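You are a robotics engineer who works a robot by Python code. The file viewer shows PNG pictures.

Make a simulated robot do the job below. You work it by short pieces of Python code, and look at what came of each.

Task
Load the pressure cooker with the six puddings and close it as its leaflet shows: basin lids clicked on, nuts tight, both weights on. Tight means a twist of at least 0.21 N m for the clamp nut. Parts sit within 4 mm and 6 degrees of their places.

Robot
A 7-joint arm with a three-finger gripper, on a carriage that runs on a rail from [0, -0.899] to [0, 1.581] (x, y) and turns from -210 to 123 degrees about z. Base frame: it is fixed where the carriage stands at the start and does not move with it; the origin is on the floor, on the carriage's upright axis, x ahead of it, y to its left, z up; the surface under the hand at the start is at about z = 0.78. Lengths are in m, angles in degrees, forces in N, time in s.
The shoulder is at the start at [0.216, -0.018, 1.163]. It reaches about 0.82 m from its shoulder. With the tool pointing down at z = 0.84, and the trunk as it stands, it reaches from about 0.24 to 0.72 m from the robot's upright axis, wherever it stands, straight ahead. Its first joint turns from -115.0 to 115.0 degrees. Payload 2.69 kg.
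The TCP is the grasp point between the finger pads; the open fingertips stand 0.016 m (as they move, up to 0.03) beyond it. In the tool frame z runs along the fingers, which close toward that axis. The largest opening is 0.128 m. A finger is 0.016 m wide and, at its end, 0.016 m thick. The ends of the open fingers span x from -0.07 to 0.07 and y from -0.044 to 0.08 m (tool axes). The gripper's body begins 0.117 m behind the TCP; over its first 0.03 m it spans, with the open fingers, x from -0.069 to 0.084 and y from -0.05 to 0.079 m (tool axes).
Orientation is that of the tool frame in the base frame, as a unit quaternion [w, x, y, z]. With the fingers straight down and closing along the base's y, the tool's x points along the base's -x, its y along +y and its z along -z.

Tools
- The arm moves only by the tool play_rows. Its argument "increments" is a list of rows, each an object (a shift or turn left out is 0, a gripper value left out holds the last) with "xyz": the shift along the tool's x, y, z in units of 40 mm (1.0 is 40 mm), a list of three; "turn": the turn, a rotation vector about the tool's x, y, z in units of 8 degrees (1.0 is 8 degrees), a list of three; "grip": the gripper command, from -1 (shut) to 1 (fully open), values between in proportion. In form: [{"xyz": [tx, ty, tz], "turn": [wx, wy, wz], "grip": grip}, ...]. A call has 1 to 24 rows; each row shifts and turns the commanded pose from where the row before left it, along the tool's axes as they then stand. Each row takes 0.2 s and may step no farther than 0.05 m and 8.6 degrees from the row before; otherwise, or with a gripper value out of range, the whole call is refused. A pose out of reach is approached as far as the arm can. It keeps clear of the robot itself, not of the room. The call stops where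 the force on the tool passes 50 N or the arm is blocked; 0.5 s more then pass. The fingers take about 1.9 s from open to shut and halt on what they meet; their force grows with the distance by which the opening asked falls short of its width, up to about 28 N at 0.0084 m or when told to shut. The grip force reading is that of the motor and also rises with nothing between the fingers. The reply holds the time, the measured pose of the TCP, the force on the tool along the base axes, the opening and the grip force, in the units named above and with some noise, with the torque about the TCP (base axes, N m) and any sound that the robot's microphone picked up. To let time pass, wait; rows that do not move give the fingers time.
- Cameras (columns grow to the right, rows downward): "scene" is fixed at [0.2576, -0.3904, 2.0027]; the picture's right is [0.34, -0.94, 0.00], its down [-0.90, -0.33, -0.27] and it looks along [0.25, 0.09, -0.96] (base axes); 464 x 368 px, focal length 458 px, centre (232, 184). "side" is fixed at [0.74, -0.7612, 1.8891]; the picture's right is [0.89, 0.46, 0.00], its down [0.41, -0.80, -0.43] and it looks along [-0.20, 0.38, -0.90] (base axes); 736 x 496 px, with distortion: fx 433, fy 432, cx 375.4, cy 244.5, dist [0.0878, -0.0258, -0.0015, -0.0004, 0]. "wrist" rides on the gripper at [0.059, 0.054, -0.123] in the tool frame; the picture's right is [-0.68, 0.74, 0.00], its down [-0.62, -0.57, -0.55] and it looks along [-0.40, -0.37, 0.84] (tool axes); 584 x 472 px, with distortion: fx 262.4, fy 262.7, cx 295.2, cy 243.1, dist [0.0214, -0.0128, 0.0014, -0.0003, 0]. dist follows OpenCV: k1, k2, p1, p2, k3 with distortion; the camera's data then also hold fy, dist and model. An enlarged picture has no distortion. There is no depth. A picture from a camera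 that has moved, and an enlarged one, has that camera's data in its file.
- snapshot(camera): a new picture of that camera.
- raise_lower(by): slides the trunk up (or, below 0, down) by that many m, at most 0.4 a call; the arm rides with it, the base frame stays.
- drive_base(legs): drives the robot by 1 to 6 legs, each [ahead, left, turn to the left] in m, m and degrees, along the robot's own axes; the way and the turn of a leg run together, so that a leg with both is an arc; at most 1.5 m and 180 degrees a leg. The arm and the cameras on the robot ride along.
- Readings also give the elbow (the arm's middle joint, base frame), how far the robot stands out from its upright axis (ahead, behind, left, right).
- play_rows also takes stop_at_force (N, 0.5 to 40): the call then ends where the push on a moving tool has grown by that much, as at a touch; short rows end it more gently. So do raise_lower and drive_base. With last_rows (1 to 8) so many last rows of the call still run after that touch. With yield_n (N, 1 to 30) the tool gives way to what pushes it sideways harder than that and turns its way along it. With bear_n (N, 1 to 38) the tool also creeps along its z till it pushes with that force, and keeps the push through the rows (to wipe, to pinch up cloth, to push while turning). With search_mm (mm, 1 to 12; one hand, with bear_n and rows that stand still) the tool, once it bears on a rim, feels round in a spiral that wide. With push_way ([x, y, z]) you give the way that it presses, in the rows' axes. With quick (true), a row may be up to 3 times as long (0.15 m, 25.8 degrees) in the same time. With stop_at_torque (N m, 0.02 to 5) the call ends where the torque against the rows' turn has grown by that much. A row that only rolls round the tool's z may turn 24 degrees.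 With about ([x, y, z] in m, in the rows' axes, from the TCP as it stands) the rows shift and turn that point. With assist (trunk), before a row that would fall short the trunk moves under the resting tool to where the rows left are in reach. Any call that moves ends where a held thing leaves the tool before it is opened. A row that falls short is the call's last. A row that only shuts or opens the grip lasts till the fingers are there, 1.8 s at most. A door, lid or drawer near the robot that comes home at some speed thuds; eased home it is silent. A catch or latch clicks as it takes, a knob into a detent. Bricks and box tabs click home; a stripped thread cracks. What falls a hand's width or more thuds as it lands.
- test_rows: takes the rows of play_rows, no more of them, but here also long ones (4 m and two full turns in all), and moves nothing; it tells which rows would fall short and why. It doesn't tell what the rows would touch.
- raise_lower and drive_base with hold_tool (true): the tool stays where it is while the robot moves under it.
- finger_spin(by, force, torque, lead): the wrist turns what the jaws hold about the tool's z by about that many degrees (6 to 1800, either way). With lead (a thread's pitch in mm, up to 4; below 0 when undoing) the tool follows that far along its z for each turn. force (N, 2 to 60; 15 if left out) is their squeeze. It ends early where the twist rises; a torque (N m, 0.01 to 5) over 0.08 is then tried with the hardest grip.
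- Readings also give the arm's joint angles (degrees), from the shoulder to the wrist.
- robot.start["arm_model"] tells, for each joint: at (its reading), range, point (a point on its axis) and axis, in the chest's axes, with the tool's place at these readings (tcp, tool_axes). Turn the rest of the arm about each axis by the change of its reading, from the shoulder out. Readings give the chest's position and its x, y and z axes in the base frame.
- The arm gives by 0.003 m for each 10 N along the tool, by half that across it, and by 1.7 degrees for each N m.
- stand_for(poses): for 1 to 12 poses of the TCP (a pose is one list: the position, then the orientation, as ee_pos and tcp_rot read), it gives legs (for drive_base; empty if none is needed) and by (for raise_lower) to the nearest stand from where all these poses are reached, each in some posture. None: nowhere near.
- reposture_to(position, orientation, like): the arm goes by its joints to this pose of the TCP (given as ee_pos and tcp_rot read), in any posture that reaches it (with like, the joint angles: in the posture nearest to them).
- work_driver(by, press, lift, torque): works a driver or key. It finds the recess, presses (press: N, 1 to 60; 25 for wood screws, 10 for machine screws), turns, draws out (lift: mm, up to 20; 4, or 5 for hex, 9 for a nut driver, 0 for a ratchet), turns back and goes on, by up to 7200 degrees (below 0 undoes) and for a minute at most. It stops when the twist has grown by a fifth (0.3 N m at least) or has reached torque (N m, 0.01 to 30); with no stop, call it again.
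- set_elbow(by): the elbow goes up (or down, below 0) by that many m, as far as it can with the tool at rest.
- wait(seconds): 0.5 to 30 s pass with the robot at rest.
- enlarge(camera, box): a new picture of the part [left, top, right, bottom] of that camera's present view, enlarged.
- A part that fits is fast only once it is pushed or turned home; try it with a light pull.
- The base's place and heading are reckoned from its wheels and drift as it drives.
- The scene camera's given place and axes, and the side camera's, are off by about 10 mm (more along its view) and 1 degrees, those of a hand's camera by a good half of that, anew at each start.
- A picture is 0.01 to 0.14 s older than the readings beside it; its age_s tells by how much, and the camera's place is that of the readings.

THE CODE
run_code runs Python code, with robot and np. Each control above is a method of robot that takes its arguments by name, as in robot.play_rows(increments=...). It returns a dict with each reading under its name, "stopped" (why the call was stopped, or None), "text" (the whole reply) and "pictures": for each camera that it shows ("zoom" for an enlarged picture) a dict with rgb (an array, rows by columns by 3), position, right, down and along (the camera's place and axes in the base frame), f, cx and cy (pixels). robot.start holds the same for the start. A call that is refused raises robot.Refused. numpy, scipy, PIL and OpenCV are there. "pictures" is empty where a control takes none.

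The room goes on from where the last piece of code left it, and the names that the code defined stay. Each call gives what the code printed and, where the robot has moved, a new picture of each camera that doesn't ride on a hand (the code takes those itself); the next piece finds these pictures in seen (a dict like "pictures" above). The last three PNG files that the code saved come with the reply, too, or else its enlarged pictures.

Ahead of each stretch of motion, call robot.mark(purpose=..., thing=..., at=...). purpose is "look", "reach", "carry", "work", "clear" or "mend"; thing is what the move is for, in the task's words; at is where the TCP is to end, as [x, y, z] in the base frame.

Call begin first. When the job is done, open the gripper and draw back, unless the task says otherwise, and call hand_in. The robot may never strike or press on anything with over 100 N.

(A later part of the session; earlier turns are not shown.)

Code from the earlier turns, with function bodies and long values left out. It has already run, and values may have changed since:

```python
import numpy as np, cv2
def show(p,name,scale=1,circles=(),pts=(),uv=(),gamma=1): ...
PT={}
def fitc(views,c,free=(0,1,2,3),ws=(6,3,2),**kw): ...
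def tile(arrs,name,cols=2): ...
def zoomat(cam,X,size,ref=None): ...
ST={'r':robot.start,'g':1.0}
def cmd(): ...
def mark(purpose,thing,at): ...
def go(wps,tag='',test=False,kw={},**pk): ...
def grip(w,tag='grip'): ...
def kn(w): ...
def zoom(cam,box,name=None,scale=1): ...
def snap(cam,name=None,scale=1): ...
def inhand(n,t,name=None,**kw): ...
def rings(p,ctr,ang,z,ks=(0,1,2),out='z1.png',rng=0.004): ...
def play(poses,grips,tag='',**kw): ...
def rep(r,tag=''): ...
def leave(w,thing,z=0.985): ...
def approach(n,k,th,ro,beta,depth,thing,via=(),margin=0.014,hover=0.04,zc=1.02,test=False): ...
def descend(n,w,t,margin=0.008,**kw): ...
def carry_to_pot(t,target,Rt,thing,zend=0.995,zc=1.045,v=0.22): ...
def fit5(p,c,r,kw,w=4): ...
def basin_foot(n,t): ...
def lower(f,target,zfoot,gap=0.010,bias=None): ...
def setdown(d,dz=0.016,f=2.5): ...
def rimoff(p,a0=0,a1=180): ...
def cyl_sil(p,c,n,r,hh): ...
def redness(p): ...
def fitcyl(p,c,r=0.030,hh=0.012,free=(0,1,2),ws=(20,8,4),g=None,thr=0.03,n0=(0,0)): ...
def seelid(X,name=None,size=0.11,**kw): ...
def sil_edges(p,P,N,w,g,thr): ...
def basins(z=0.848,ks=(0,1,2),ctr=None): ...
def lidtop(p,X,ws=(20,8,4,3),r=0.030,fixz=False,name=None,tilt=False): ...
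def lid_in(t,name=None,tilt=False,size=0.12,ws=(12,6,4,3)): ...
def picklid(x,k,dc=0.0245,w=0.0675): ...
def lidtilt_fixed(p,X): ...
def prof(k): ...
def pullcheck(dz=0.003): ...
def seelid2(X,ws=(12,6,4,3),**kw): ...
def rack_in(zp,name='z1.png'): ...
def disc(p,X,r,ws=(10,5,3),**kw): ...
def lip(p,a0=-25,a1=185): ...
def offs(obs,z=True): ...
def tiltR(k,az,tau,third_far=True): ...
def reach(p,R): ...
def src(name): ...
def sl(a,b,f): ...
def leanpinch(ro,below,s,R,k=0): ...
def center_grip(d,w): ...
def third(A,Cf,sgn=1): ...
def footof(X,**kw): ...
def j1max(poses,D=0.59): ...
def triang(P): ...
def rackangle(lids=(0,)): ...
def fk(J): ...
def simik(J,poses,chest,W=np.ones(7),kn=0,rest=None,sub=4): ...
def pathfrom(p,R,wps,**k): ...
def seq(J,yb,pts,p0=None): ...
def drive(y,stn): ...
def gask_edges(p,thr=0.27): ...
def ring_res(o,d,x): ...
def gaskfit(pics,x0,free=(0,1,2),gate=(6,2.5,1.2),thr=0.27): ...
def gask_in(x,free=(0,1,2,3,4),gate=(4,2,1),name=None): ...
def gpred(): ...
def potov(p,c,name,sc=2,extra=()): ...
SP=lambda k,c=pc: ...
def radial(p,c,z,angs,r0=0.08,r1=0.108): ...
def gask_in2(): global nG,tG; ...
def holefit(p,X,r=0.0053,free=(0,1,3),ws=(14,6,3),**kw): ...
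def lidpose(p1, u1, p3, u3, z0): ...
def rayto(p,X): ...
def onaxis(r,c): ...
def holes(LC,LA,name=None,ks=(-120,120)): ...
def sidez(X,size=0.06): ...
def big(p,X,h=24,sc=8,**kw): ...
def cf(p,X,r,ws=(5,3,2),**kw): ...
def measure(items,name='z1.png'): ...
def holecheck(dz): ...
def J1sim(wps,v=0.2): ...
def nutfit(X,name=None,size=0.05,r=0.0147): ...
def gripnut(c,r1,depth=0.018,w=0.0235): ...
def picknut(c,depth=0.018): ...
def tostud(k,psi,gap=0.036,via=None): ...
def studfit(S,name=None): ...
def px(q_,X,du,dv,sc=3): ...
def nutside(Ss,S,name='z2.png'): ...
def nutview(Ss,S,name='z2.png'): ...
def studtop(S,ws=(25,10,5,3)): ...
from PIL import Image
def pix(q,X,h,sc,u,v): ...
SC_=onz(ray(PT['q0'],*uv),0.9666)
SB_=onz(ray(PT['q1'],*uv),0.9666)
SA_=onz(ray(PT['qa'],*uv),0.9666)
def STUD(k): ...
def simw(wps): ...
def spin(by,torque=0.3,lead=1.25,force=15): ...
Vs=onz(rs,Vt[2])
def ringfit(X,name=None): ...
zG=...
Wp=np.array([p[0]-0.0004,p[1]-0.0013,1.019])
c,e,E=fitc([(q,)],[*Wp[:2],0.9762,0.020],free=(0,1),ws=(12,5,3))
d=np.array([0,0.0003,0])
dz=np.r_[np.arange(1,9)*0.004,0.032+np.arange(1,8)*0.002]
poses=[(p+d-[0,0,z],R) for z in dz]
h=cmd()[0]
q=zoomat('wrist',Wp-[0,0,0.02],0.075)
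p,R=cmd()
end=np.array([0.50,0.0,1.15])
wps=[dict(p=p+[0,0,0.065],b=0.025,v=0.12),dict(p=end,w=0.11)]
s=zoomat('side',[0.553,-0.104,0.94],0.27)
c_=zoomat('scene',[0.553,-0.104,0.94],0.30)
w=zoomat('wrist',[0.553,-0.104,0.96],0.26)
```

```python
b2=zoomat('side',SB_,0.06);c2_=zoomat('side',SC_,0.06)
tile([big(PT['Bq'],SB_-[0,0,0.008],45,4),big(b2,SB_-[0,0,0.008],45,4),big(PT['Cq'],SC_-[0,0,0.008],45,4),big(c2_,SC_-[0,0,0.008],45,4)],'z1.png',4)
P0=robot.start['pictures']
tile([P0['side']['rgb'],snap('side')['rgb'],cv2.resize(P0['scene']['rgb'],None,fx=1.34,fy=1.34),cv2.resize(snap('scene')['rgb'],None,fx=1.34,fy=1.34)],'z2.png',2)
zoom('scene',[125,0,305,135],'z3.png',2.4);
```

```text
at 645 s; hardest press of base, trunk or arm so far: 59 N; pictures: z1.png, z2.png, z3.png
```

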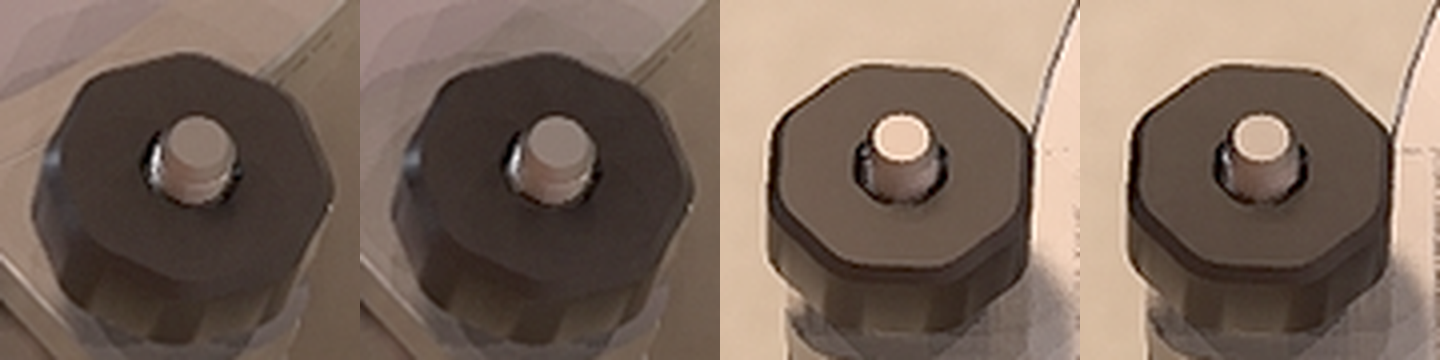

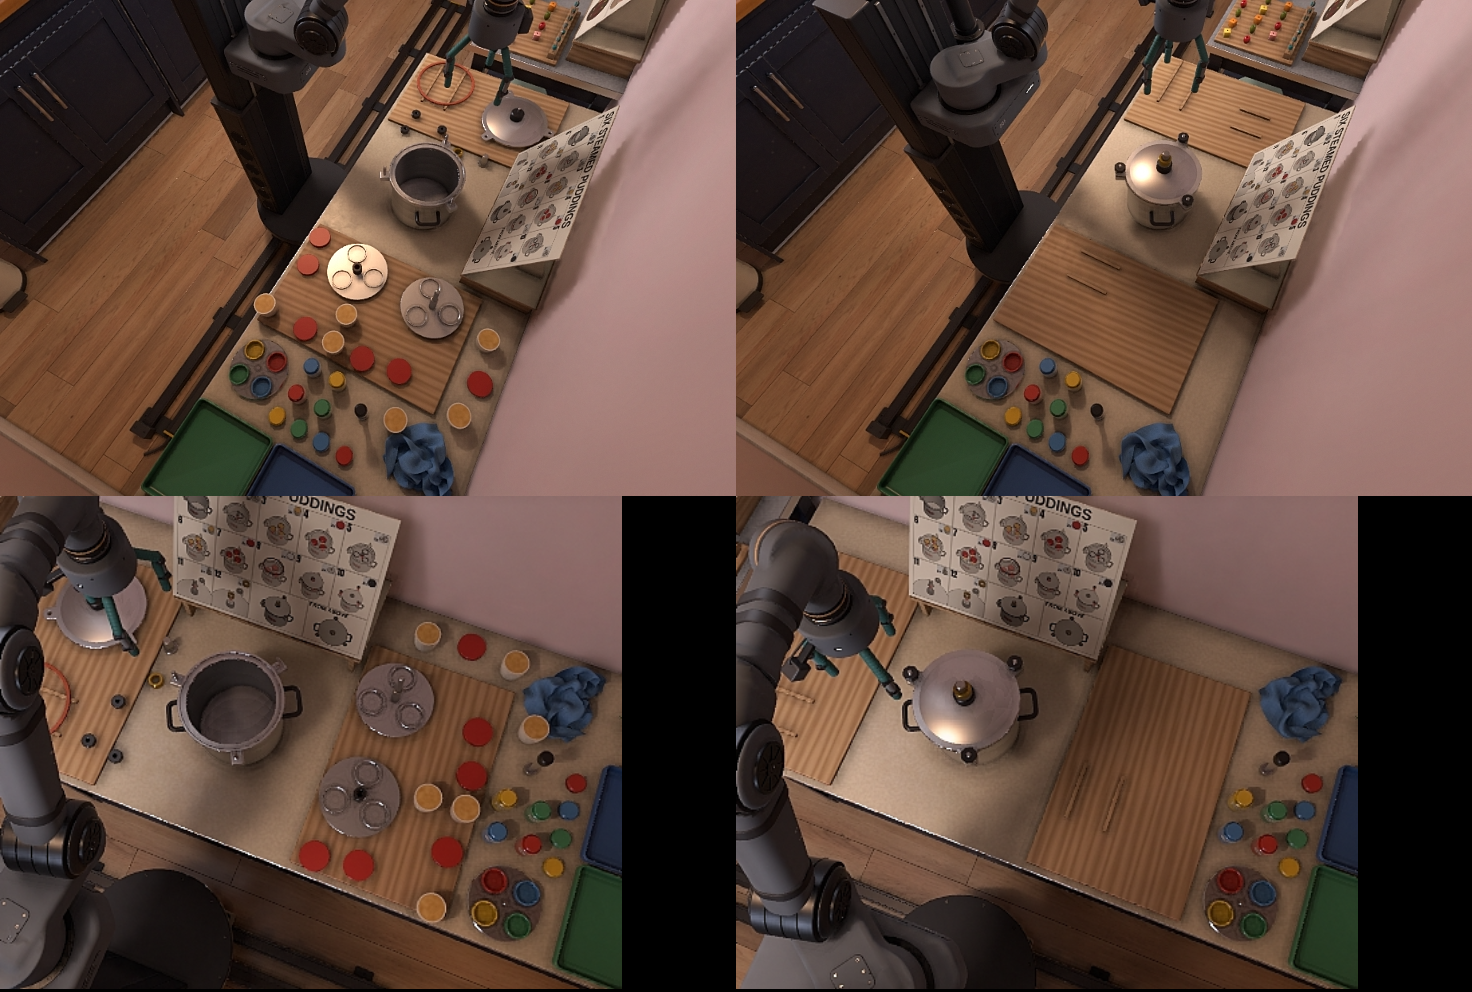

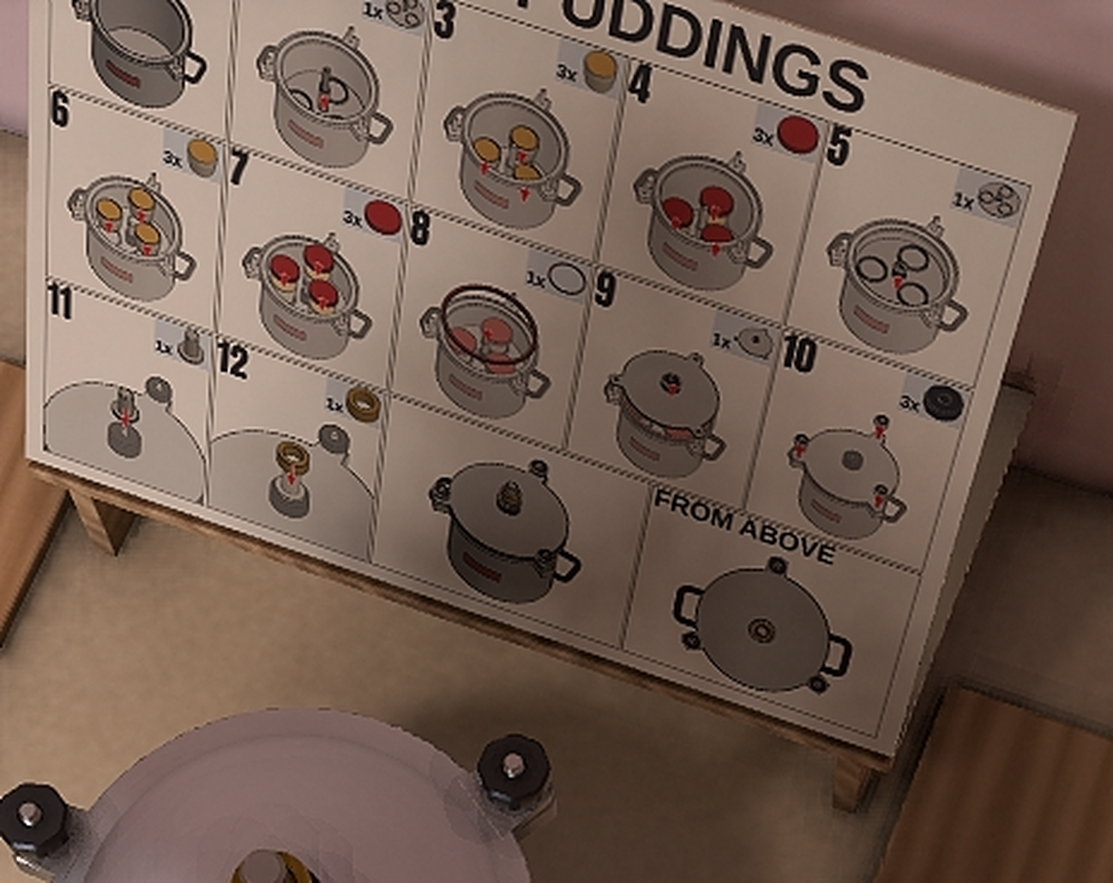

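Request:
hand_in()

```text
Handed in.
```

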